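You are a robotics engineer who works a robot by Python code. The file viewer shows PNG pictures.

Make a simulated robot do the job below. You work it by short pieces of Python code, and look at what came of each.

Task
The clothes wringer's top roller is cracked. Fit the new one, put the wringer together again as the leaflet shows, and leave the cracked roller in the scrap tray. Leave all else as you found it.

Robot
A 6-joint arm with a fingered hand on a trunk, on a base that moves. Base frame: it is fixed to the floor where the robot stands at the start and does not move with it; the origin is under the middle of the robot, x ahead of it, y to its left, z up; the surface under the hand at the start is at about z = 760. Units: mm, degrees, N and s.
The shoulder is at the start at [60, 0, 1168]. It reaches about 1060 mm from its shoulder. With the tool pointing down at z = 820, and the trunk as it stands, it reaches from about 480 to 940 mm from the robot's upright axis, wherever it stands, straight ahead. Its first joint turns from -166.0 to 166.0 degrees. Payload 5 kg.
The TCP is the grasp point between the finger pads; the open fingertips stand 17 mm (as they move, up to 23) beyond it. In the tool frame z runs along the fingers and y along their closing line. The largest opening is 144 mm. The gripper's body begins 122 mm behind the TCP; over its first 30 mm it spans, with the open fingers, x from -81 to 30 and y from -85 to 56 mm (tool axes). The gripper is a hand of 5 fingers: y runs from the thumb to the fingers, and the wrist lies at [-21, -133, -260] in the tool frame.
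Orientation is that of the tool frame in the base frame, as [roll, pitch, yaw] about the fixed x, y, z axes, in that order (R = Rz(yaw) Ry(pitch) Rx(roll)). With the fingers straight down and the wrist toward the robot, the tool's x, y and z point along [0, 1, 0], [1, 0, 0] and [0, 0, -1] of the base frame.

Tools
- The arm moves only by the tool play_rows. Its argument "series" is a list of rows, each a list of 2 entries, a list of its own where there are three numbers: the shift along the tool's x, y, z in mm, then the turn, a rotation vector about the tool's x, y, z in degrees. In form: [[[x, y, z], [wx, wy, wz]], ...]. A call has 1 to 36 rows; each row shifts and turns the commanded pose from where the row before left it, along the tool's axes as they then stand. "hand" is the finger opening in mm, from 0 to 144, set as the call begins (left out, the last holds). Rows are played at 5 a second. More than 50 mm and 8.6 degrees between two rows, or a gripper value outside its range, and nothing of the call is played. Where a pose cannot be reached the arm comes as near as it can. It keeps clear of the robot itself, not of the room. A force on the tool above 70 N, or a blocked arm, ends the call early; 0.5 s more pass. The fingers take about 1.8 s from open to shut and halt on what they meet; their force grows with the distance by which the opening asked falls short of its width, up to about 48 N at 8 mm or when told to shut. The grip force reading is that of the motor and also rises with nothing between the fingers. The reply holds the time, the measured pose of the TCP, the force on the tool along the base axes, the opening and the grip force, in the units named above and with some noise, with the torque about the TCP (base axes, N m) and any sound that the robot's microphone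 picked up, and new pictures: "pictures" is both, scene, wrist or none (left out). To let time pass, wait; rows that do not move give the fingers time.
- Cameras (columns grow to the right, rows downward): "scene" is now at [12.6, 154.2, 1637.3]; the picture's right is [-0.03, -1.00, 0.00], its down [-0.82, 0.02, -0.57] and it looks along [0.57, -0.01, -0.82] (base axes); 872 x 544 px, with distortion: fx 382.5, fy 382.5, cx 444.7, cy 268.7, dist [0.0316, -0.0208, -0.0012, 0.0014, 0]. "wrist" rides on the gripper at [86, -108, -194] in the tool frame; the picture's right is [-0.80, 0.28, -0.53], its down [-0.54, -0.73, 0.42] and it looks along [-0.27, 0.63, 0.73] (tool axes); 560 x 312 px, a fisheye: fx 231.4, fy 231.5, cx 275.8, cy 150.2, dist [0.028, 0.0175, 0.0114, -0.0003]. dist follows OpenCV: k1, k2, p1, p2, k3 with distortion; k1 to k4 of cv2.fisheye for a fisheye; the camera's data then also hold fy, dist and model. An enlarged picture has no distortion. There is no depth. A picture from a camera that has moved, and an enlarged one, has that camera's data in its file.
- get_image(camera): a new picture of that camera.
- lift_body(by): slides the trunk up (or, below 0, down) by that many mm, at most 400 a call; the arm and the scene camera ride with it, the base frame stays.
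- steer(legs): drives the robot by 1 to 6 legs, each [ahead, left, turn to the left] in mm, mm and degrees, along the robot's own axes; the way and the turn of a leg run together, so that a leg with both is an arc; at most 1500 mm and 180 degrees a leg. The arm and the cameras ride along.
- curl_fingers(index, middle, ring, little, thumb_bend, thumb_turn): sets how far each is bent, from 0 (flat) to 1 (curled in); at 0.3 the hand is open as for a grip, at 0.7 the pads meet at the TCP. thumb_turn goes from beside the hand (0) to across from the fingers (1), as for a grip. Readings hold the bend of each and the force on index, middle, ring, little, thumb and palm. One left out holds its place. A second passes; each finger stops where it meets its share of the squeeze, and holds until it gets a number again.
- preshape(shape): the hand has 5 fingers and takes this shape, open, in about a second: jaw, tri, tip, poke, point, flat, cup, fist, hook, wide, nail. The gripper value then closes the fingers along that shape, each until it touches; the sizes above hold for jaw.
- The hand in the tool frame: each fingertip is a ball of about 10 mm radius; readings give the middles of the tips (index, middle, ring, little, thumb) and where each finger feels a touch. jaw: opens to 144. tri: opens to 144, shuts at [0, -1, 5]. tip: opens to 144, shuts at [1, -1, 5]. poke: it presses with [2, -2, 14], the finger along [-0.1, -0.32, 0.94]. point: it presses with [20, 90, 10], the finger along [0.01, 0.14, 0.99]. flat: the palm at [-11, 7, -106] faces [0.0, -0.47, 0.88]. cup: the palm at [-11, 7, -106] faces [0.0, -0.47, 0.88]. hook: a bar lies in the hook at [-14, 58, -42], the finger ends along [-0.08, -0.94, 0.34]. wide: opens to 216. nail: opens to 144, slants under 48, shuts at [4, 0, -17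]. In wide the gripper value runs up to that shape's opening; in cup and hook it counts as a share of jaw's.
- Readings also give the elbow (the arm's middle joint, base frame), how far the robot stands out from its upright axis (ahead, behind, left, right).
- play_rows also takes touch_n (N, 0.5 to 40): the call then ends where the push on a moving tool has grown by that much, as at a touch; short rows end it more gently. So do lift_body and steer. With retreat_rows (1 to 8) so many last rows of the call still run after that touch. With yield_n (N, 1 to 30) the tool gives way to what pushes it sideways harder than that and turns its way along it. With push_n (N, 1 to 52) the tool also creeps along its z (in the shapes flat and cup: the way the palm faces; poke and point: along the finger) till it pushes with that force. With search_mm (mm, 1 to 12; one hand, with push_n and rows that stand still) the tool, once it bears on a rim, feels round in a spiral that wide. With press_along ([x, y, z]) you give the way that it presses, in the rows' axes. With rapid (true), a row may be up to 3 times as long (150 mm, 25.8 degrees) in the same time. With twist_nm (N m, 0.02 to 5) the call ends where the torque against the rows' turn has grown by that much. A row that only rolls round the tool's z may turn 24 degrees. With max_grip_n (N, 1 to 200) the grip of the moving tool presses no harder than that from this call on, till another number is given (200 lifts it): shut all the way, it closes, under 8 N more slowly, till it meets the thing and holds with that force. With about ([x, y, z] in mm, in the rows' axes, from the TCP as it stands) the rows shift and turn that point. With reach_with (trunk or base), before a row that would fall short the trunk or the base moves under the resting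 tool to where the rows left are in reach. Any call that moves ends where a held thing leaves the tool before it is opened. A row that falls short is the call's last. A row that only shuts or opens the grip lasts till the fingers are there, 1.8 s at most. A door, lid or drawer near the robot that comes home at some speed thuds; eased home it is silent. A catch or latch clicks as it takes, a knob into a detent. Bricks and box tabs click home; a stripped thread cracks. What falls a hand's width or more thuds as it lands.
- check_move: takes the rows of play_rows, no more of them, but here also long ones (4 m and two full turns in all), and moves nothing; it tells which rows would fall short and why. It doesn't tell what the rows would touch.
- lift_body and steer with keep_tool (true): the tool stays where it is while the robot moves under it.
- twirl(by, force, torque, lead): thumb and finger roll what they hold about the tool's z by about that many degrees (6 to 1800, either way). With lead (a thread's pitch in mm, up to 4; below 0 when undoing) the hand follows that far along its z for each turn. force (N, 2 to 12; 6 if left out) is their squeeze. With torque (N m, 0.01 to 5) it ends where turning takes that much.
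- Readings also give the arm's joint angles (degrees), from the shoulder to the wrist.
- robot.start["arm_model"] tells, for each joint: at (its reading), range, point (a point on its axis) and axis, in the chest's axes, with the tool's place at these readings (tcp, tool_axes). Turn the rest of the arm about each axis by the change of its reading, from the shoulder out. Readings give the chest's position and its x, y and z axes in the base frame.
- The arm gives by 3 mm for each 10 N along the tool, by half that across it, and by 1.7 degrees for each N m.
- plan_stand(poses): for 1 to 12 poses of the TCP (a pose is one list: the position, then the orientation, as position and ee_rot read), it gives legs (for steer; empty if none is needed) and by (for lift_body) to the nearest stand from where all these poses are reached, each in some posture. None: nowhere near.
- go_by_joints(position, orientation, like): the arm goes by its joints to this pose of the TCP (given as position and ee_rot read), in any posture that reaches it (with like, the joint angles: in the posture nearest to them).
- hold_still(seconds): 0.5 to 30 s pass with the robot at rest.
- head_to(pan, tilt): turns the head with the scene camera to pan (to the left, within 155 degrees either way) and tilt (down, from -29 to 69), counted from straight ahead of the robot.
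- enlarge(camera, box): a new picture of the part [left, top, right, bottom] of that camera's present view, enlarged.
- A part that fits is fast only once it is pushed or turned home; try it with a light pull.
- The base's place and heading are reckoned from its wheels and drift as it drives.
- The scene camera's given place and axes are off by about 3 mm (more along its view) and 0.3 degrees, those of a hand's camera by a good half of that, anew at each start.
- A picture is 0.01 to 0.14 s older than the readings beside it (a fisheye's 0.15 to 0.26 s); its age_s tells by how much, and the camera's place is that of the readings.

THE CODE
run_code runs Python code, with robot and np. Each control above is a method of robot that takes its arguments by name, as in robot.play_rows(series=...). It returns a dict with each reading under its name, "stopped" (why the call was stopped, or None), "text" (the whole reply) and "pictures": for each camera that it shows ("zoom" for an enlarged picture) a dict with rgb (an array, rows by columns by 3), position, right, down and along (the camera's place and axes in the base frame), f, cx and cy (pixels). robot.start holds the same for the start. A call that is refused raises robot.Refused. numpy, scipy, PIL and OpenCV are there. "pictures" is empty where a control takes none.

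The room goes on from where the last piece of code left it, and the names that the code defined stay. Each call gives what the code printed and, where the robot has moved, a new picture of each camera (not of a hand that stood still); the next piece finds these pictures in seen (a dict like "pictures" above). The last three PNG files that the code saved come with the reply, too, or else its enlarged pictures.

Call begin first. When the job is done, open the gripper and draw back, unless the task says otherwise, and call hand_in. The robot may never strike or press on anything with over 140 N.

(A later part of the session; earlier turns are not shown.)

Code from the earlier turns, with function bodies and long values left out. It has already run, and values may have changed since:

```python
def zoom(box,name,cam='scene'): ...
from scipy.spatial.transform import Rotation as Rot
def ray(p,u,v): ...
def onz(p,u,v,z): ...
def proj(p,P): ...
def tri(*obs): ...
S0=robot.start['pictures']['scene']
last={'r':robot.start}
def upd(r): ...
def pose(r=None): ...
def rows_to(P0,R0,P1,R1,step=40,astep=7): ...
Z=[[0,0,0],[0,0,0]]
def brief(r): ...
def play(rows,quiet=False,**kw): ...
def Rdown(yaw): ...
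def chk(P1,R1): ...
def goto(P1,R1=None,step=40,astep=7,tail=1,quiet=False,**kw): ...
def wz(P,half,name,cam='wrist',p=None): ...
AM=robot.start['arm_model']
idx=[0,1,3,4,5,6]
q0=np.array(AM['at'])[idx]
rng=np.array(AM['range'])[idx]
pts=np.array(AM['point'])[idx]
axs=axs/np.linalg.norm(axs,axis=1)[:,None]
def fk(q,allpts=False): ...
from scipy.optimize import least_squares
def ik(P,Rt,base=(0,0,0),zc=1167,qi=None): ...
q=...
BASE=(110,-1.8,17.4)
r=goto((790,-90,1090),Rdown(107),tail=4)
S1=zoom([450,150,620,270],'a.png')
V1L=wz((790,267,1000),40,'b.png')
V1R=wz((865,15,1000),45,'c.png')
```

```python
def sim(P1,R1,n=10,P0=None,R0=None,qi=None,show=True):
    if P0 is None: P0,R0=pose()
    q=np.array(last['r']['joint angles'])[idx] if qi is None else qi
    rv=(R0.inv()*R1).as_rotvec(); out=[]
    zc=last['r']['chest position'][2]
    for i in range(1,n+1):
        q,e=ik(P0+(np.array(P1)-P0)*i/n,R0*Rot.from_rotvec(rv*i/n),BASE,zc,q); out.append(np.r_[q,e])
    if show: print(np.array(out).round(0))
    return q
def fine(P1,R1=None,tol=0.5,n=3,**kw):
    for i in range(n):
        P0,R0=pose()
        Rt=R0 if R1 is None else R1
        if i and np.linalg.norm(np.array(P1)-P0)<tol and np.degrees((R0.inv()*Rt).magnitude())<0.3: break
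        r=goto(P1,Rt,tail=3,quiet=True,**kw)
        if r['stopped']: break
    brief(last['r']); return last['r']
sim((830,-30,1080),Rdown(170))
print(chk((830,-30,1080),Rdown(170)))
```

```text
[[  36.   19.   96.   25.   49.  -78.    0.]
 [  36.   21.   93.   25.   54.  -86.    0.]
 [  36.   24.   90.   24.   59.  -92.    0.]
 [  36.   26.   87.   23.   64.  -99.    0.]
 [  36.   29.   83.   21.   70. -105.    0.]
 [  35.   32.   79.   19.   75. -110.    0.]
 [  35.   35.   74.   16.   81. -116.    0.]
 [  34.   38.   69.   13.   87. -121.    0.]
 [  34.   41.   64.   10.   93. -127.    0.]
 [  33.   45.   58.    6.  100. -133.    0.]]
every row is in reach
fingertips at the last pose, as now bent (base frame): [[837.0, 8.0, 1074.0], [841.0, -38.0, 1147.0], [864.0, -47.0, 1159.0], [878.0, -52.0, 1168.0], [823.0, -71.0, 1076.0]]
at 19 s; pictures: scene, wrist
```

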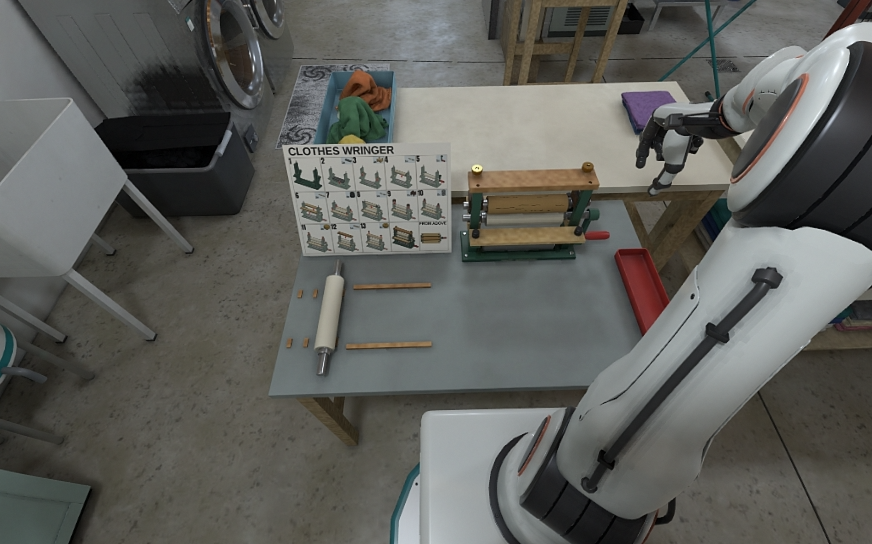

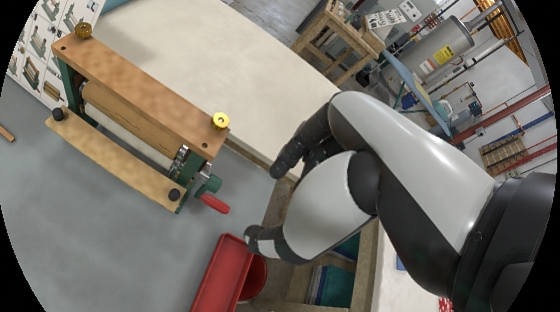

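```python
sim((900,-130,990),Rdown(150),n=4)
r=goto((880,-130,1060),Rdown(140))
r=goto((900,-130,990),Rdown(150),tail=4)
V2R=wz((855,12,970),45,'a.png')
V2L=wz((790,267,1000),40,'b.png')
```

```text
[[  37.   26.   90.   26.   52.  -86.    0.]
 [  38.   36.   79.   24.   62.  -98.    0.]
 [  39.   47.   64.   19.   73. -108.    0.]
 [  39.   61.   42.   12.   89. -117.    0.]]
t 20.1 pos [880.8, -131.7, 1060.2] rot [-179.9, 0.0, 139.8] F [0.0, -0.5, 1.2] T [-0.01, -0.02, -0.07] open 57.9 grip 0.0 ff [0.0, 0.0, 0.0, 0.0, 0.0, 0.0] STOP: None
t 21.3 pos [899.3, -129.4, 989.4] rot [-180.0, 0.1, 150.0] F [0.3, 0.2, 0.3] T [0.05, -0.01, -0.02] open 57.9 grip 0.1 ff [0.1, 0.0, 0.0, 0.0, 0.0, 0.0] STOP: None
at 21 s; pictures: scene, wrist, a.png, b.png
```

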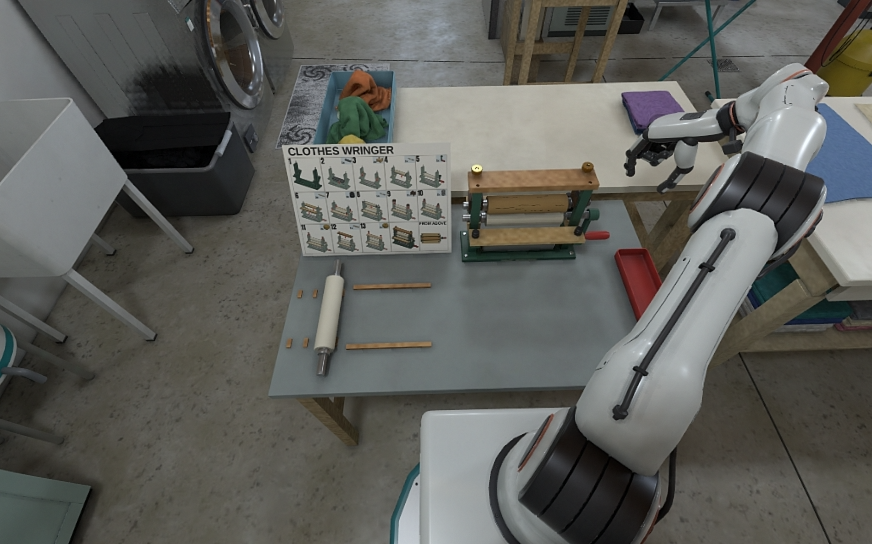

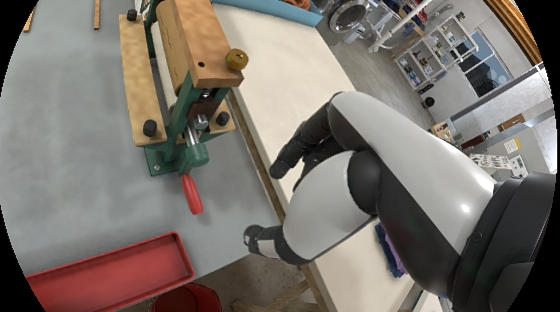

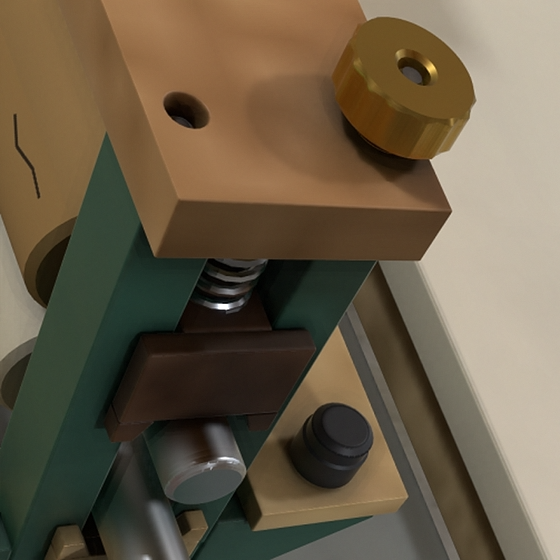

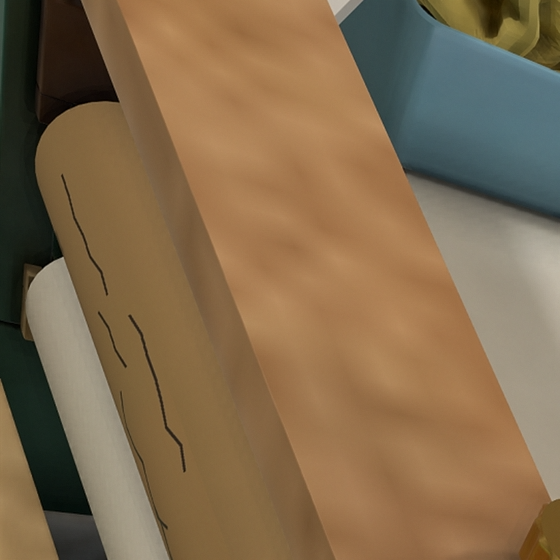

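```python
for n,a,b,c in [('nutR',(303,220),(416,67),(676,68)),('holeR',(202,372),(186,110),(686,148)),('FRt',(262,445),(181,200),(727,158)),('BRt',(360,279),(451,211),(702,85)),('FRb',(241,470),(157,257),(720,180))]:
    print(n,tri((V1R,*a),(V2R,*b)),tri((V1R,*a),(V2R,*b),(S1,*c)))
r=goto((880,-130,1085),Rdown(140))
r=goto((860,200,1085),Rdown(107),tail=4)
V3L=wz((790,267,1000),45,'a.png')
```

```text
nutR (array([ 857.77,   20.4 , 1029.63]), [0.3, 0.3]) (array([ 858.34,   20.51, 1031.58]), [1.4, 2.1, 3.5])
holeR (array([ 819.48,    8.15, 1013.5 ]), [0.3, 0.3]) (array([ 819.71,    7.95, 1015.38]), [0.8, 1.6, 2.3])
FRt (array([ 818.25,  -12.99, 1013.08]), [0.0, 0.0]) (array([ 818.52,  -12.98, 1014.88]), [1.1, 1.4, 2.3])
BRt (array([ 871.1 ,    3.88, 1013.22]), [0.3, 0.3]) (array([ 870.94,    3.39, 1015.4 ]), [1.0, 1.6, 2.4])
FRb (array([818.36, -13.06, 997.83]), [0.2, 0.2]) (array([ 818.22,  -13.67, 1000.47]), [1.1, 1.5, 2.0])
t 22.6 pos [880.6, -130.6, 1085.1] rot [-179.8, -0.2, 140.0] F [0.5, -0.1, 1.5] T [-0.01, -0.01, -0.01] open 57.9 grip 0.1 ff [0.1, 0.0, 0.0, 0.0, 0.1, 0.0] STOP: None
t 25.9 pos [859.4, 198.6, 1085.3] rot [179.9, 0.0, 107.1] F [0.0, -0.2, 0.3] T [0.01, 0.01, -0.01] open 57.9 grip 0.1 ff [0.0, 0.0, 0.0, 0.1, 0.0, 0.1] STOP: None
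at 26 s; pictures: scene, wrist, a.png
```

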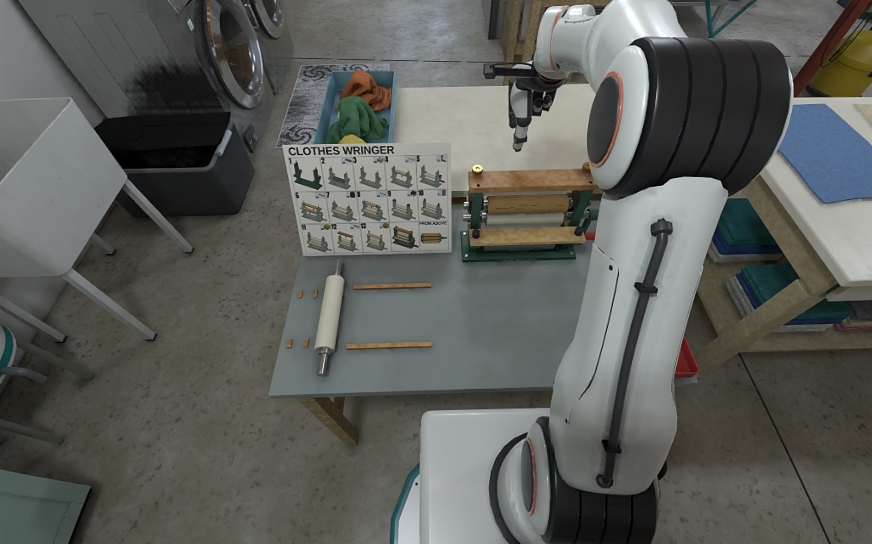

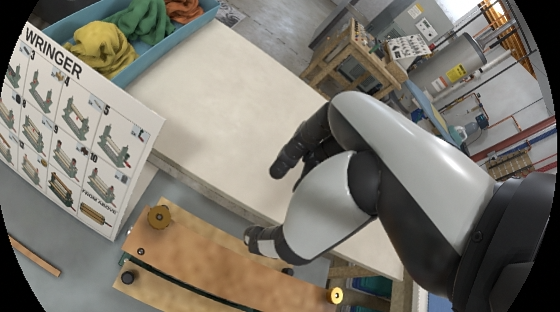

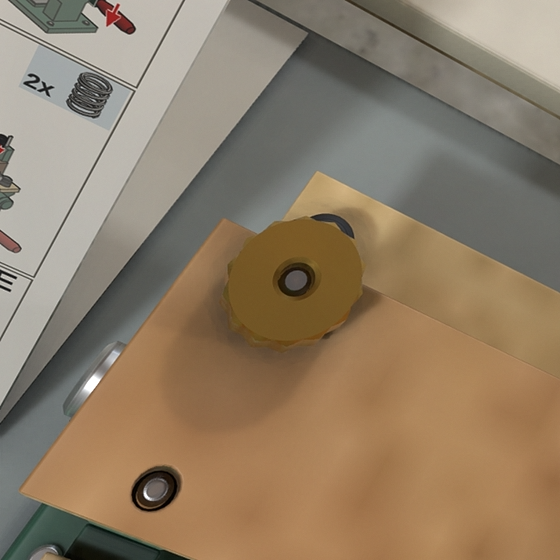

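```python
for n,a,b,c in [('nutL',(295,279),(264,229),(174,80)),('holeL',(156,488),(155,312),(178,160)),('FLt',(21,492),(53,274),(138,172))]:
    print(n,tri((V3L,*a),(V1L,*b)),tri((V3L,*a),(V1L,*b),(S1,*c)))
print('BL',onz(V3L,224,219,1013))
print([onz(V3L,u,v,1028) for u,v in [(228,290),(362,268),(290,217),(295,342)]])
V3R=wz((858,20,1020),30,'a.png')
```

```text
nutL (array([ 778.04,  264.61, 1032.42]), [0.1, 0.1]) (array([ 778.67,  266.8 , 1032.92]), [2.3, 1.8, 3.8])
holeL (array([ 740.45,  252.5 , 1016.09]), [0.2, 0.2]) (array([ 740.86,  254.72, 1015.83]), [2.3, 1.3, 3.3])
FLt (array([ 727.27,  268.29, 1016.74]), [0.2, 0.2]) (array([ 727.64,  271.61, 1015.24]), [3.3, 1.0, 4.0])
BL [ 780.54  285.55 1013.  ]
[array([ 769.5 ,  271.81, 1028.  ]), array([ 789.12,  257.44, 1028.  ]), array([ 786.37,  275.44, 1028.  ]), array([ 771.17,  255.21, 1028.  ])]
at 26 s; pictures: a.png
```

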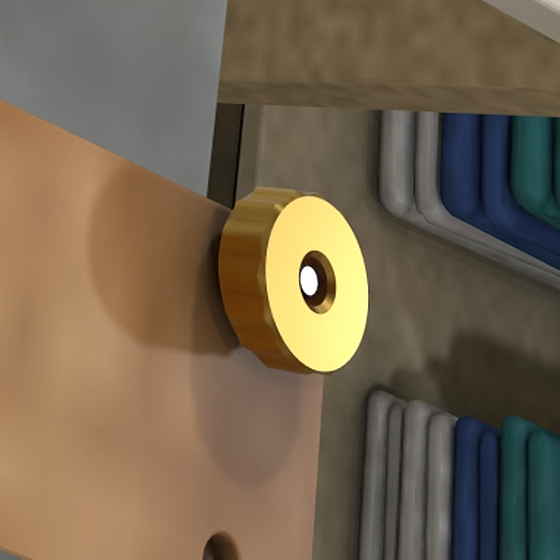

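```python
import time
C=np.array([798.9,136.4,0]);TH=18.0
def Wp(x,y,z): return C+Rot.from_euler('z',TH,degrees=True).apply([x,y,z])
def Wi(P): return Rot.from_euler('z',-TH,degrees=True).apply(np.array(P)-C)
def Rw(a): return Rdown(TH+a)   # 90: fingers away from robot; 0: fingers to the right; 180: fingers to the left
sim(Wp(-40,-110,1085),Rw(0),n=5)
r=goto(Wp(-40,-110,1085),Rw(0),tail=4)
V4R=wz(Wp(0,-128,1015),45,'a.png')
r=goto(Wp(-40,130,1085),Rw(0),tail=4)
V5L=wz(Wp(0,128,1015),45,'b.png')
```

```text
[[  4.  22.  92. -26.  35.  17.   0.]
 [  3.  21.  95. -44.  43.  43.   0.]
 [  3.  21.  94. -54.  55.  60.   0.]
 [  3.  23.  92. -60.  68.  70.   0.]
 [  5.  25.  88. -63.  81.  77.   0.]]
t 29.4 pos [794.5, 20.3, 1086.5] rot [-180.0, 0.0, 18.0] F [0.6, 0.3, 0.1] T [-0.03, 0.0, -0.01] open 57.9 grip 0.0 ff [0.1, 0.0, 0.0, 0.1, 0.0, 0.0] STOP: None
t 31.5 pos [720.9, 248.6, 1085.5] rot [-180.0, 0.1, 18.0] F [-0.1, -0.7, 0.2] T [-0.01, 0.01, 0.03] open 58.3 grip 0.1 ff [0.0, 0.0, 0.0, 0.0, 0.1, 0.0] STOP: None
at 32 s; pictures: scene, wrist, a.png, b.png
```

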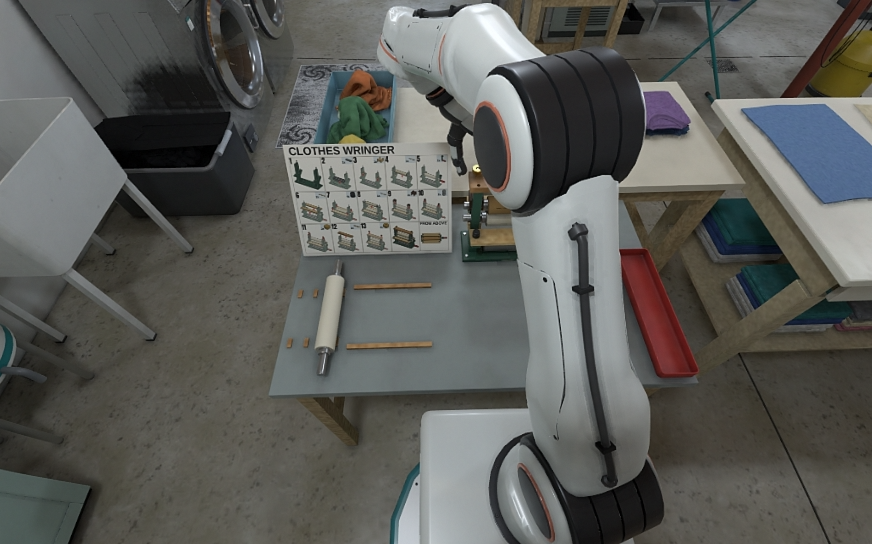

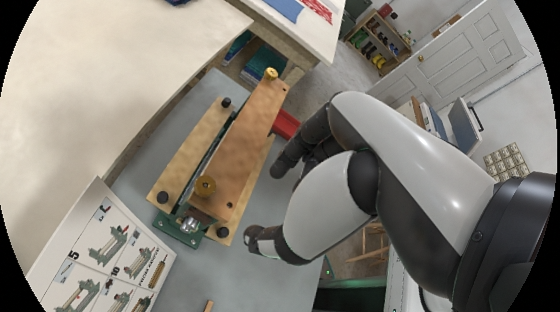

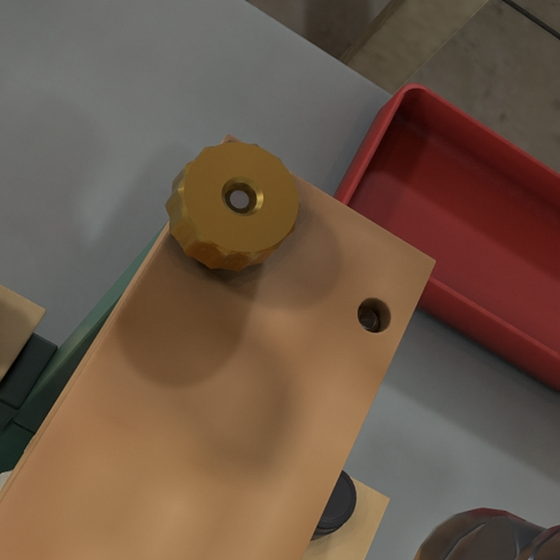

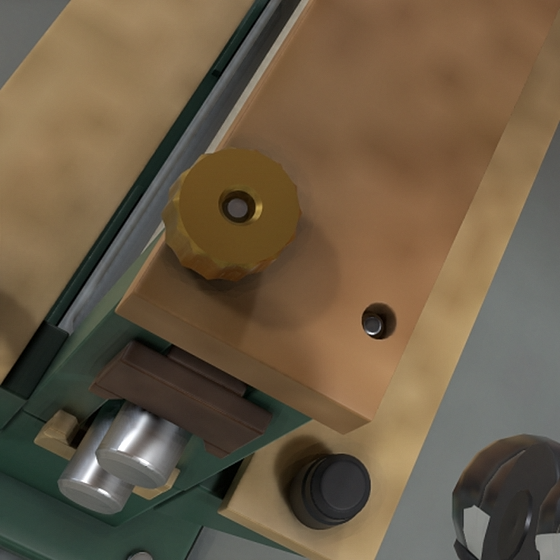

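```python
V5R=wz(Wp(20,-128,1025),28,'a.png')
def corr(p,x):
    q=dict(p); Rc=np.stack([p['right'],p['down'],p['along']],1)
    R2=Rc@Rot.from_rotvec(np.radians(x[3:6])).as_matrix()
    q['position']=np.array(p['position'])+Rc@x[:3]; q['right'],q['down'],q['along']=R2.T
    return q
OBS={'nutR':[(V1R,303,220),(V2R,416,67),(V3R,319,282),(V4R,242,196),(S1,676,68)],
'holeR':[(V1R,202,372),(V2R,186,110),(V4R,374,315),(S1,686,148)],
'FR':[(V1R,262,445),(V2R,181,200),(V4R,435,261),(S1,727,158)],
'BR':[(V1R,360,279),(V2R,451,211),(V4R,227,135),(S1,702,85)],
'nutL':[(V3L,295,279),(V1L,264,229),(V5L,241,207),(S1,174,80)],
'holeL':[(V3L,156,488),(V1L,155,312),(V5L,379,321),(S1,178,160)],
'FL':[(V3L,21,492),(V1L,53,274),(V5L,372,421),(S1,138,172)],
'BL':[(V3L,224,219),(V5L,124,298),(S1,133,98)]}
names=list(OBS)
def isS(p): return p['rgb'].shape[1]>600
def resid(x):
    out=[]
    for i,n in enumerate(names):
        X=x[12+3*i:15+3*i]
        for p,u,v in OBS[n]:
            o,d=ray(corr(p,x[6:12] if isS(p) else x[:6]),u,v)
            e=(X-o)-d*((X-o)@d); out+=list(e/0.5)
    out+=list(x[:3]/2)+list(x[3:6]/0.2)+list(x[6:9]/3.5)+list(x[9:12]/0.3)
    return np.array(out)
x0=np.r_[np.zeros(12),np.concatenate([tri(*OBS[n])[0] for n in names])]
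s=least_squares(resid,x0);XW=s.x[:6];XS=s.x[6:12]
print(XW,XS,np.sqrt(np.mean(s.fun**2))*.5)
PT={n:s.x[12+3*i:15+3*i] for i,n in enumerate(names)}
for n in names: print(n,PT[n],Wi(PT[n]))
```

```text
[ 1.14 -1.77 -0.79 -0.09 -0.13  0.14] [ 5.61 -3.11  9.32 -0.11 -0.1   0.16] 0.4288807668889302
nutR [ 857.09   19.92 1033.5 ] [  19.35 -128.76 1033.5 ]
holeR [ 819.34    8.02 1016.51] [ -20.23 -128.41 1016.51]
FR [ 818.04  -12.85 1016.07] [ -27.92 -147.86 1016.07]
BR [ 870.6     3.53 1016.11] [  27.13 -148.52 1016.11]
nutL [ 778.4   265.89 1034.47] [  20.52  129.49 1034.47]
holeL [ 740.68  253.84 1017.75] [ -19.08  129.68 1017.75]
FL [ 727.39  270.36 1017.75] [ -26.61  149.5  1017.75]
BL [ 780.54  287.25 1015.52] [  29.15  149.14 1015.52]
at 32 s; pictures: a.png
```

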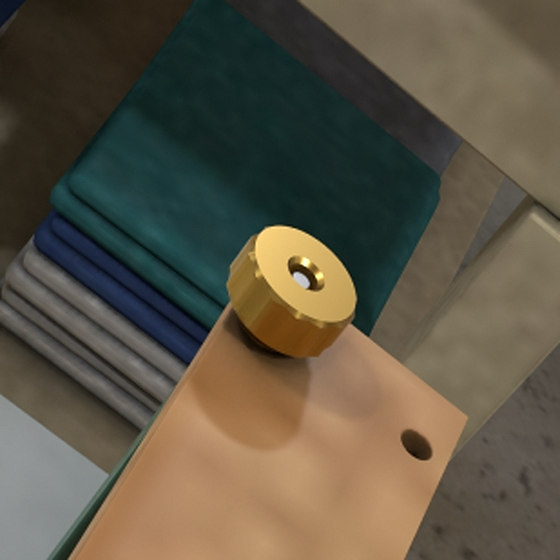

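```python
TH=17.74; C=np.r_[(PT['nutR']+PT['holeR']+PT['nutL']+PT['holeL'])[:2]/4,0]
print(C,[Wi(PT[n]) for n in names])
r=goto(Wp(0,60,1085),Rw(90),hand=20)
r=fine(Wp(0,60,1045),Rw(90),hand=20)
r=play([[[0,0,1.0],[0,0,0]]]*22,touch_n=2)
print(r['text'])
```

```text
[798.88 136.92   0.  ] [array([  19.8 , -129.18, 1033.5 ]), array([ -19.79, -129.  , 1016.51]), array([ -27.38, -148.48, 1016.07]), array([  27.67, -148.9 , 1016.11]), array([  19.79,  129.08, 1034.47]), array([ -19.8 ,  129.09, 1017.75]), array([ -27.43,  148.88, 1017.75]), array([  28.34,  148.77, 1015.52])]
t 34.7 pos [781.2, 194.8, 1084.1] rot [179.9, 0.3, 107.7] F [-0.6, -0.5, 0.1] T [0.04, 0.01, -0.02] open 18.1 grip 0.0 ff [0.0, 0.1, 0.0, 0.0, 0.0, 0.0] STOP: None
t 37.5 pos [780.9, 193.7, 1045.0] rot [-179.9, 0.1, 107.9] F [-0.6, 0.0, -0.8] T [0.0, 0.01, 0.0] open 18.1 grip 0.1 ff [0.1, 0.0, 0.0, 0.0, 0.0, 0.1] STOP: None
t 40.5 pos [781.6, 193.0, 1035.7] rot [-179.9, 0.1, 107.9] F [-0.1, 0.6, 0.6] T [-0.02, 0.0, 0.02] open 19.2 grip 0.1 ff [0.3, 0.0, 0.0, 0.1, 0.1, 0.0] STOP: stopped in row 13: the force on the tool changed by as much as was asked; the commanded pose now lies on the row's line, as far along as the tool got
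time: 40.5
position: [781.6, 193.0, 1035.7]
ee_rot: [-179.9, 0.1, 107.9]
wrist_force: [-0.1, 0.6, 0.6]
wrist_torque: [-0.02, 0.0, 0.02]
opening: 19.2
grip_force: 0.1
shape: tip
bend: [0.64, 0.93, 0.95, 0.96, 0.65, 1.0]
finger forces: [0.3, 0.0, 0.0, 0.1, 0.1, 0.0]
fingertips: [[0.3, 19.0, 5.7], [-13.5, -5.3, -66.3], [-35.1, -9.3, -78.5], [-52.0, -11.7, -88.2], [0.3, -21.4, 3.9]]
touch: [[5.0, 21.1, 18.4], -, -, -, -]
joint angles: [4.1, 17.5, 0.0, 106.6, 2.8, 22.2, -17.4]
elbow: [308.4, 51.1, 1493.3]
joints allow a turn about the tool's z of: [0.0, 0.0]
trunk travel left (down, up): [-577.0, 13.0]
robot x, y, heading: [107.4, 0.8, 17.4]
stands out: [759.0, 319.0, 319.0, 319.0]
chest position: [111.8, -1.4, 1167.8]
chest axes: [[0.9545, 0.2983, -0.0011], [-0.2983, 0.9545, -0.0003], [0.001, 0.0007, 1.0]]
head pan, tilt: [-1.5, 55.1]
stopped in row 13: the force on the tool changed by as much as was asked; the commanded pose now lies on the row's line, as far along as the tool got
at 41 s; pictures: scene, wrist
```

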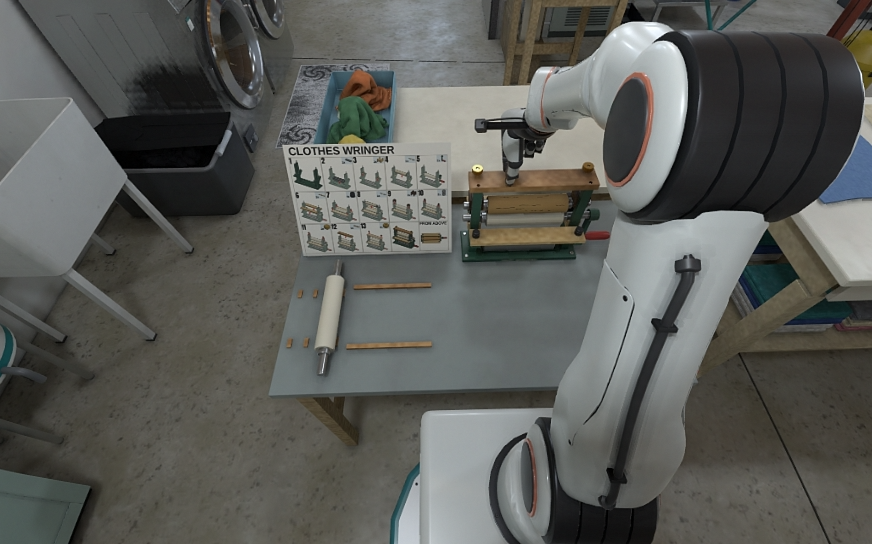

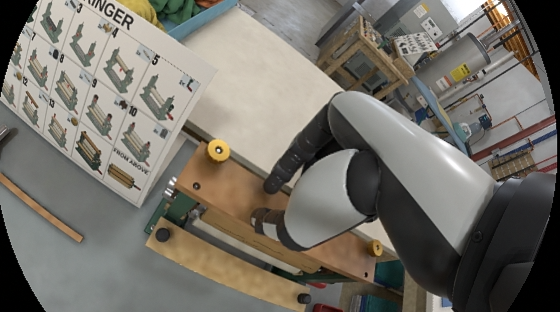

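```python
r=goto(Wp(0,60,1075),Rw(90),hand=50)
def cond(q):
    P,R=fk(q);J=[]
    for i in range(6):
        d=np.zeros(6);d[i]=0.01
        p,r_=fk(q+d)
        J.append(np.r_[(p-P)/300,Rot.from_matrix(r_@R.T).as_rotvec()]/np.radians(0.01))
    J=np.array(J).T
    return np.linalg.svd(J)[1][-1]*np.sign(np.linalg.det(J))
for nm,P in [('nutL',Wp(20,129,1036)),('nutR',Wp(20,-129,1036)),('mid',Wp(0,0,1020)),('roll',Wp(0,0,930)),('tab',Wp(-200,0,780)),('tabL',Wp(-200,130,780)),('tabR',Wp(-200,-130,780)),('rack',Wp(-210,355,790))]:
    s_=nm+': '
    for sgn in (1,-1):
        q=np.array([4,17,106,3,22,-17.])
        for a in range(90,90+sgn*91,sgn*30):
            q,e=ik(P,Rw(a),BASE,1167,q); s_+=f'{a}:{cond(q):.2f}({q[4]:.0f}{"!" if e>1 else ""}) '
    print(s_)
```

```text
t 41.4 pos [778.9, 194.8, 1074.2] rot [-179.9, -0.3, 107.5] F [0.5, 0.2, -0.1] T [-0.01, 0.01, 0.01] open 48.8 grip 0.0 ff [0.0, 0.1, 0.0, 0.1, 0.0, 0.0] STOP: None
nutL: 90:0.17(24) 120:0.25(38) 150:0.33(66) 180:0.26(96) 90:0.17(24) 60:0.27(42) 30:0.33(70) 0:0.26(100) 
nutR: 90:0.23(34) 120:0.31(60) 150:0.25(91) 180:0.00(140!) 90:0.23(34) 60:0.20(28) 30:0.30(51) 0:0.30(80) 
mid: 90:0.16(22) 120:0.29(45) 150:0.33(74) 180:0.25(103) 90:0.16(22) 60:0.20(30) 30:0.33(57) 0:0.32(85) 
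roll: 90:0.08(11) 120:0.24(38) 150:0.33(65) 180:0.27(94) 90:0.08(11) 60:-0.13(-21) 30:-0.30(-49) 0:-0.34(-76) 
tab: 90:-0.23(-34) 120:-0.21(-36) 150:-0.29(-47) 180:-0.37(-63) 90:-0.23(-34) 60:-0.23(-36) 30:-0.21(-39) 0:-0.31(-50) 
tabL: 90:-0.25(-36) 120:-0.21(-35) 150:-0.23(-40) 180:-0.33(-54) 90:-0.25(-36) 60:-0.21(-37) 30:-0.26(-44) 0:-0.37(-58) 
tabR: 90:-0.19(-31) 120:-0.24(-41) 150:-0.34(-58) 180:-0.35(-75) 90:-0.19(-31) 60:-0.22(-30) 30:-0.19(-34) 0:-0.26(-44) 
rack: 90:-0.18(-31) 120:-0.19(-25) 150:-0.17(-29) 180:-0.26(-43) 90:-0.18(-31) 60:-0.26(-44) 30:-0.36(-62) 0:-0.37(-69!)
at 41 s; pictures: scene, wrist
```

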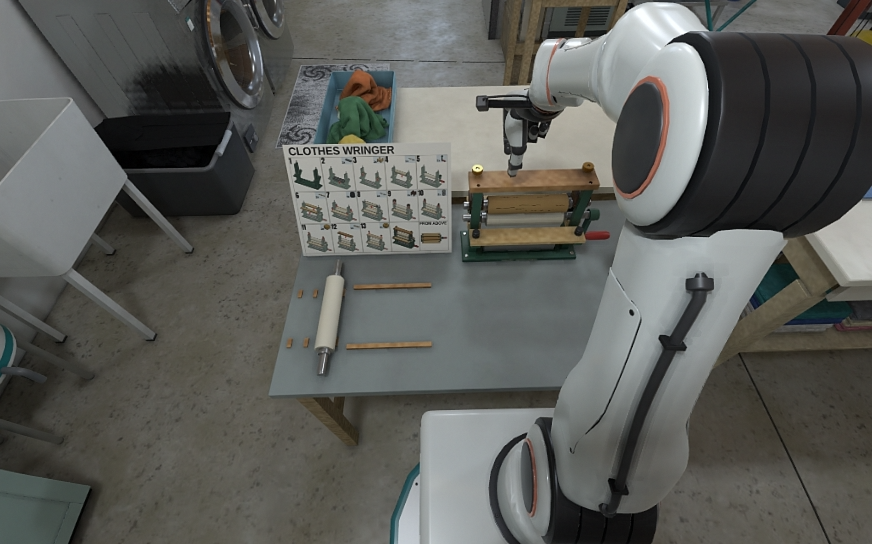

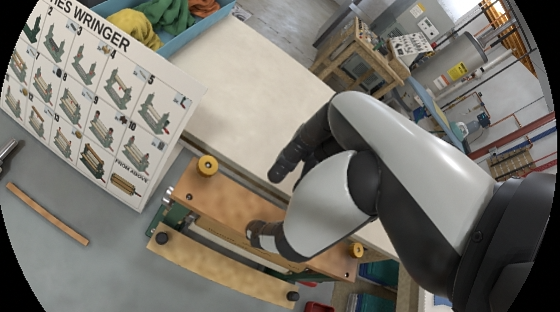

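```python
def cw(p): return corr(p,XS if isS(p) else XW)
def show(r=None):
    r=r or last['r']; P,R=pose(r)
    print('W',Wi(P),'yaw',round(r['ee_rot'][2]-TH,1),'tips',r['fingertips'][0],r['fingertips'][4],'touch',r.get('touch'),'mean',r.get('mean force'),'q',r['joint angles'])
OFF=np.array([0.5,-0.8,0])
def at(x,y,z,a,off=OFF): 
    R=Rw(a); return Wp(x,y,z)-R.apply(off),R
r=goto(*at(19.8,129.1,1075,135),hand=48)
r=fine(*at(19.8,129.1,1060,135))
r=goto(*at(19.8,129.1,1037.5,135),step=4,touch_n=3)
r=fine(*at(19.8,129.1,1037.5,135)); show()
A=wz(Wp(19.8,129.1,1030),45,'a.png')
B=wz(Wp(19.8,129.1,1030),40,'b.png','scene')
```

```text
t 43.1 pos [780.2, 267.2, 1075.5] rot [179.9, 0.5, 153.1] F [0.6, 0.9, -0.4] T [-0.02, 0.0, 0.03] open 48.7 grip 0.1 ff [0.0, 0.0, 0.0, 0.0, 0.0, 0.1] STOP: None
t 45.7 pos [778.4, 267.4, 1059.9] rot [179.8, -0.2, 152.6] F [-0.1, -0.2, 0.2] T [0.0, 0.01, 0.0] open 48.7 grip 0.0 ff [0.0, 0.1, 0.1, 0.1, 0.0, 0.0] STOP: None
t 47.3 pos [777.6, 265.2, 1038.1] rot [-179.7, 0.1, 152.6] F [0.1, -1.0, 0.1] T [0.02, -0.02, -0.01] open 48.7 grip 0.2 ff [0.0, 0.1, 0.0, 0.1, 0.0, 0.0] STOP: None
t 50.0 pos [776.6, 265.7, 1037.6] rot [179.6, -0.2, 152.4] F [-0.1, -0.4, -0.1] T [0.0, 0.03, -0.04] open 48.7 grip 0.1 ff [0.0, 0.1, 0.0, 0.0, 0.0, 0.0] STOP: None
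W [  18.02  129.45 1037.6 ] yaw 134.7 tips [0.6, 33.8, 6.4] [0.7, -35.3, 3.8] touch None mean [0.27, 0.32, -0.17] q [5.4, 27.9, 0.0, 90.9, 29.2, 51.2, -90.9]
at 50 s; pictures: scene, wrist, a.png, b.png
```

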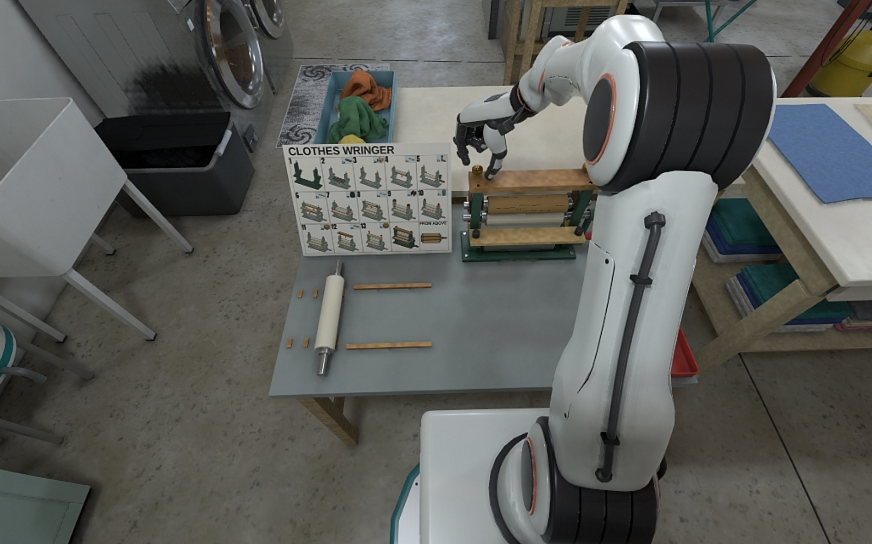

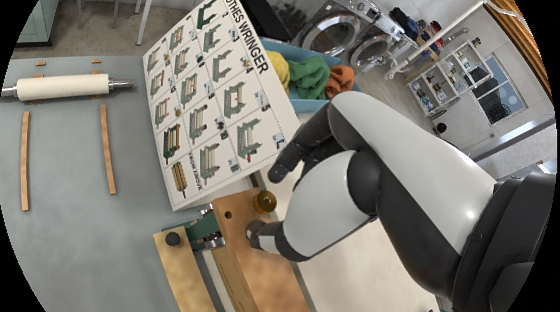

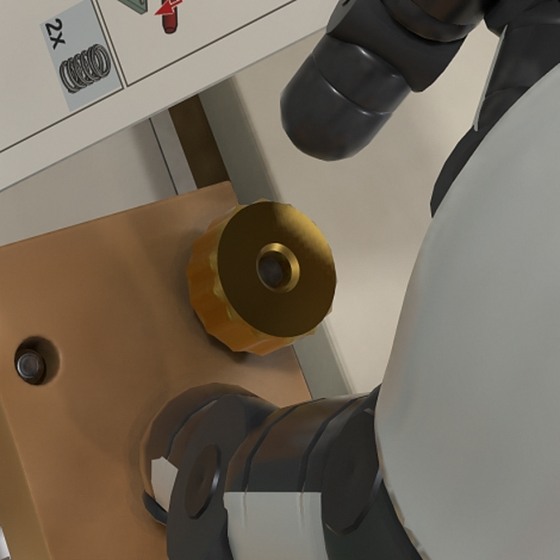

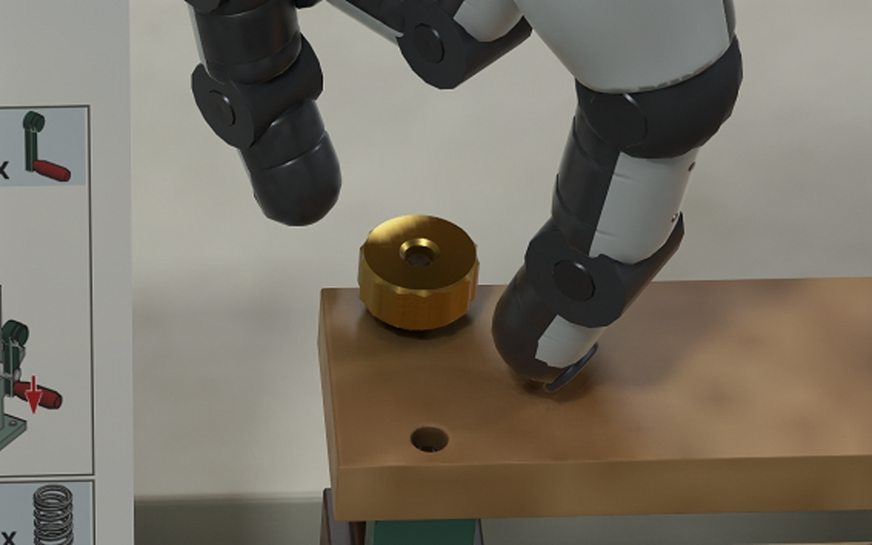

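```python
print(robot.get_image(camera='wrist').keys())
for i in range(5):
    r=upd(robot.hold_still(seconds=0.5)); print(Wi(r['position']),r['ee_rot'],r['wrist_force'],r['chest position'])
for i in range(4):
    d=pose()[1].inv().apply(Wp(1,0,0)-Wp(0,0,0))*0.5
    r=play([[list(map(float,d)),[0,0,0]],Z,Z],quiet=True); print(Wi(r['position']),r['ee_rot'])
```

```text
dict_keys(['stopped', 'text', 'taken', 'pictures'])
[  18.02  129.45 1037.6 ] [179.6, -0.2, 152.5] [0.0, -1.6, 0.7] [111.7, -1.1, 1167.2]
[  18.02  129.45 1037.6 ] [179.6, -0.2, 152.5] [-0.5, -0.4, 0.4] [111.7, -1.1, 1167.2]
[  18.02  129.45 1037.6 ] [179.6, -0.2, 152.5] [-0.3, 0.3, 0.6] [111.7, -1.1, 1167.2]
[  18.02  129.45 1037.6 ] [179.6, -0.2, 152.5] [-0.2, 0.1, -0.6] [111.7, -1.1, 1167.2]
[  18.02  129.45 1037.6 ] [179.6, -0.2, 152.5] [-0.2, -0.2, 0.1] [111.7, -1.1, 1167.2]
[  21.03  131.95 1038.7 ] [179.6, -0.2, 152.5]
[  21.03  131.95 1038.7 ] [179.6, -0.2, 152.5]
[  21.72  129.84 1038.7 ] [179.6, -0.2, 152.5]
[  21.72  129.84 1038.7 ] [179.6, -0.2, 152.5]
at 55 s; pictures: scene, wrist
```

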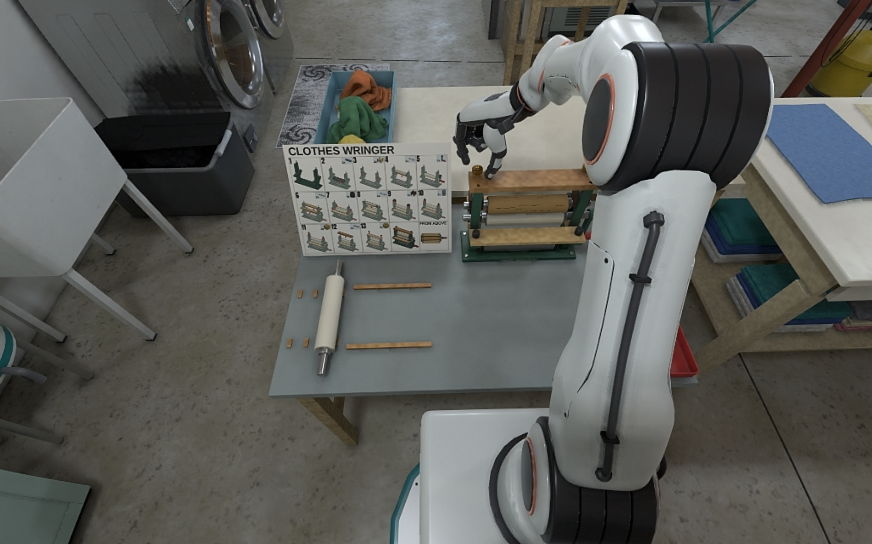

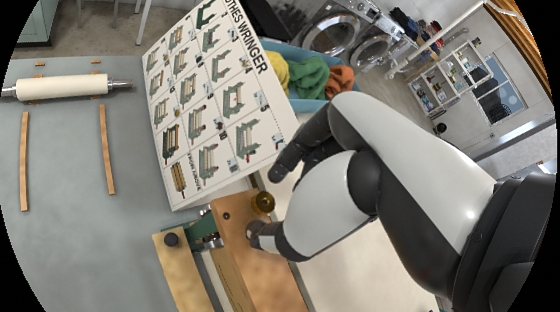

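```python
LOG=[]
def campose(p):
    Rc=np.stack([p['right'],p['down'],p['along']],1)
    return np.array(p['position'],float),Rot.from_matrix(Rc)
for i in range(8):
    d=pose()[1].inv().apply(Wp(0,0,1)-Wp(0,0,0))*(1.2 if i<4 else -1.2)
    r=play([[list(map(float,d)),[0,0,0]],Z,Z],quiet=True,pictures='wrist')
    p=r['pictures']['wrist'];cp,cR=campose(p);P,R=pose()
    LOG.append((cp,cR,P,R))
    print(Wi(P),r['ee_rot'],Wi(cp),cR.as_euler('xyz',degrees=True),R.inv().apply(cp-P))
```

```text
[  21.22  131.57 1040.  ] [179.6, -0.2, 152.5] [-116.89  114.02 1234.8 ] [-149.34  -32.17   -8.32] [  85.47 -109.07 -195.27]
[  21.84  130.54 1040.9 ] [179.6, -0.2, 152.4] [-115.25  113.91 1234.9 ] [-149.42  -32.21   -8.16] [  85.21 -107.83 -194.46]
[  21.12  129.93 1041.1 ] [179.6, -0.2, 152.5] [-115.75  113.97 1236.1 ] [-149.44  -32.14   -8.24] [  85.73 -107.06 -195.45]
[  23.55  129.67 1042.7 ] [179.5, -0.2, 152.4] [-114.96  113.82 1237.6 ] [-149.51  -32.22   -8.14] [  86.77 -107.96 -195.55]
[  23.46  130.02 1042.9 ] [179.7, -0.2, 152.5] [-115.74  112.71 1236.8 ] [-149.48  -32.28   -8.17] [  86.4  -110.01 -194.18]
[  22.72  130.67 1041.9 ] [179.7, -0.2, 152.5] [-115.06  114.17 1236.  ] [-149.37  -32.25   -8.21] [  85.97 -108.44 -194.37]
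[  22.14  131.17 1039.9 ] [179.7, -0.2, 152.5] [-114.59  114.33 1234.  ] [-149.52  -32.14   -8.1 ] [  85.   -107.93 -194.37]
[  21.99  130.7  1037.8 ] [179.7, -0.2, 152.5] [-116.02  115.11 1232.9 ] [-149.51  -32.21   -8.16] [  86.79 -107.95 -195.37]
at 61 s; pictures: scene, wrist
```

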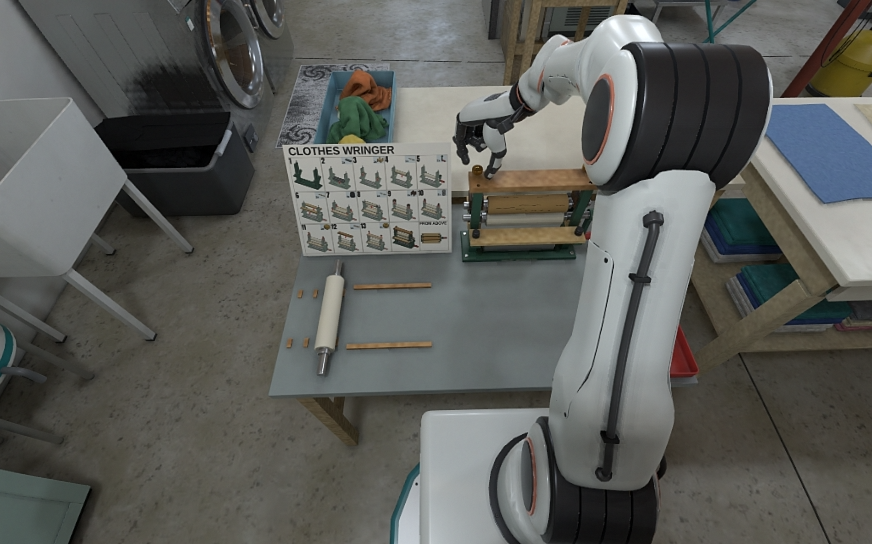

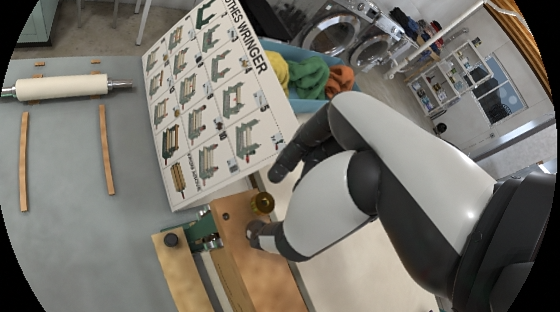

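```python
CAMOFF=np.array([86,-108.2,-194.5])
RCAM=Rot.from_matrix(np.array([(R.inv()*cR).as_matrix() for cp,cR,P,R in LOG])).mean()
class E: pass
E.P=np.mean([l[2] for l in LOG],0)-[0,0,2.4]; E.R=pose()[1]; E.S=np.eye(3)*0.1; E.lastm=None
def kupd(m,sig):
    K=E.S@np.linalg.inv(E.S+np.eye(3)*sig**2); E.P=E.P+K@(m-E.P); E.S=(np.eye(3)-K)@E.S
def meas(r,rotgain=0.4):
    P,R=pose(r)
    E.R=E.R*Rot.from_rotvec((E.R.inv()*R).as_rotvec()*rotgain)
    if E.lastm is None or np.linalg.norm(P-E.lastm)>0.25:
        kupd(P,0.75)
        p=r['pictures'].get('wrist') if r.get('pictures') else None
        if p is not None: kupd(np.array(p['position'])-E.R.apply(CAMOFF),0.65)
    E.lastm=P
def reset_est(r=None):
    r=r or last['r']; E.P,E.R=pose(r); E.S=np.eye(3)*0.6; E.lastm=E.P.copy()
def play(rows,quiet=False,trust=True,**kw):
    kw.setdefault('pictures','wrist')
    r=upd(robot.play_rows(series=rows,**kw))
    P,R=E.P.copy(),E.R; L=0
    for s_,w in rows:
        P=P+R.apply(s_); R=R*Rot.from_rotvec(np.radians(w)); L+=np.linalg.norm(s_)+2*np.linalg.norm(w)
    Pm,Rm=pose(r)
    special=any(k in kw for k in ('push_n','yield_n','search_mm'))
    if special or (not r['stopped'] and np.linalg.norm(Pm-P)>6):
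        reset_est(r)
    elif r['stopped']:
        d=P-E.P; n=np.linalg.norm(d)
        if n>1e-6 and np.degrees((E.R.inv()*R).magnitude())<1:
            d/=n; E.P=E.P+d*((Pm-E.P)@d); E.S=E.S+np.outer(d,d)*0.6
        else: reset_est(r)
    else:
        E.P,E.R=P,R; E.S=E.S+np.eye(3)*(0.002+(0.0015*L)**2)
        still=len(rows)>=2 and not np.any(rows[-1]) and not np.any(rows[-2])
        if trust and still and np.linalg.norm(r.get('mean force',[0,0,0]))<8: meas(r)
    if not quiet: brief(r)
    return r
def brief(r):
    print(f"t{r['time']} est",Wi(E.P),'meas',Wi(r['position']).round(1),'rot',np.array(r['ee_rot'])-[0,0,TH],'F',r.get('mean force',r['wrist_force']),'T',r['wrist_torque'],'open',r['opening'],'grip',r['grip_force'],'ff',r['finger forces'],('STOP: '+r['stopped']) if r['stopped'] else '',r.get('sound',r.get('sounds','')))
def goto(P1,R1=None,step=40,astep=7,tail=2,quiet=False,**kw):
    if R1 is None: R1=E.R
    rows=rows_to(E.P,E.R,P1,R1,step,astep)+[Z]*tail
    while rows:
        n=36 if len(rows)>38 or len(rows)<=36 else 30
        r=play(rows[:n],quiet=True,**kw); rows=rows[n:]
        if r['stopped']: break
    if not quiet: brief(r)
    return r
def fine(P1,R1=None,n=2,**kw):
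    for i in range(n):
        r=goto(P1,R1,tail=3,quiet=True,**kw)
        if r['stopped']: break
    brief(r); return r
def cw(p,est=True):
    if isS(p): return corr(p,XS)
    return corr(p,XW)
print(Wi(E.P))
r=fine(*at(19.8,129.1,1037.5,135),n=3)
A=wz(Wp(19.8,129.1,1030),45,'a.png')
print(proj(cw(A),[Wp(19.8,129.1,1034.3),Wp(-19.8,129.1,1017.3)]))
```

```text
[  22.26  130.53 1038.5 ]
t64.0 est [  20.72  129.31 1037.5 ] meas [  20.1  130.1 1036.3] rot [-179.9     0.    134.76] F [0.09, 0.47, 0.4] T [0.02, -0.02, 0.01] open 48.7 grip 0.1 ff [0.0, 0.0, 0.1, 0.0, 0.1, 0.0]  
[[293.61 270.91]
 [ 50.01 365.03]]
at 64 s; pictures: scene, wrist, a.png
```

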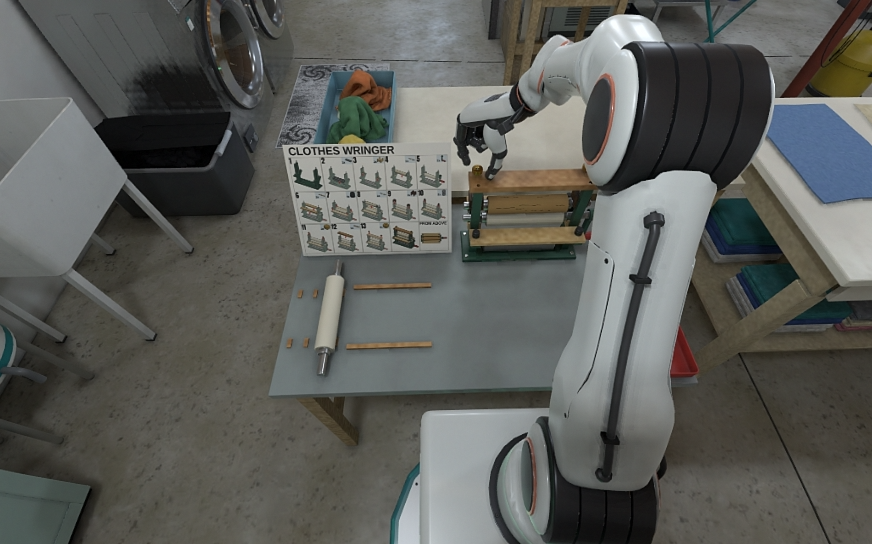

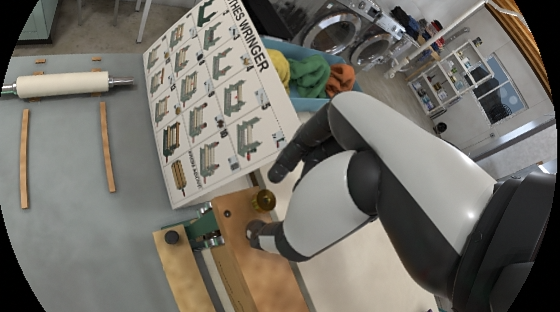

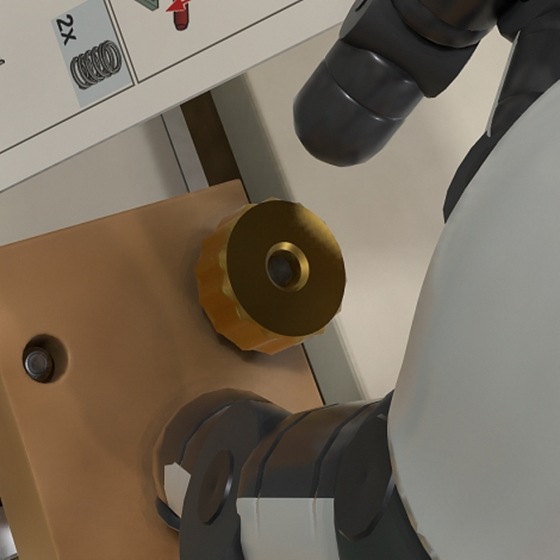

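```python
r=play([Z]*4,hand=0,max_grip_n=6); show()
r=play([Z]*4); show()
FIX=[225,155,315,245]
A=zoom(FIX,'a.png','wrist')
B=wz(Wp(19.8,129.1,1030),30,'b.png','scene')
```

```text
t66.5 est [  20.72  129.31 1037.5 ] meas [  20.2  130.1 1036.3] rot [179.9    0.1  134.66] F [0.14, 0.2, 0.23] T [-0.02, -0.02, -0.01] open 19.7 grip 5.8 ff [6.3, 0.1, 0.1, 0.0, 5.8, 0.0]  
W [  20.23  130.11 1036.3 ] yaw 134.7 tips [0.3, 20.4, 6.4] [0.2, -22.1, 3.0] touch [[1.4, 12.9, 6.3], None, None, None, [0.9, -12.6, 6.4]] mean [0.14, 0.2, 0.23] q [5.3, 28.0, 0.0, 90.6, 28.5, 51.1, -90.4]
t67.5 est [  20.72  129.31 1037.5 ] meas [  20.2  130.1 1036.3] rot [179.9    0.1  134.66] F [0.04, 0.09, 0.02] T [0.02, 0.01, 0.02] open 19.7 grip 5.7 ff [6.2, 0.0, 0.0, 0.0, 5.8, 0.0]  
W [  20.23  130.11 1036.3 ] yaw 134.7 tips [0.3, 20.4, 6.4] [0.2, -22.1, 3.0] touch [[0.7, 13.1, 5.9], None, None, None, [0.9, -12.9, 6.2]] mean [0.04, 0.09, 0.02] q [5.3, 28.0, 0.0, 90.6, 28.5, 51.1, -90.4]
at 68 s; pictures: scene, wrist, a.png, b.png
```

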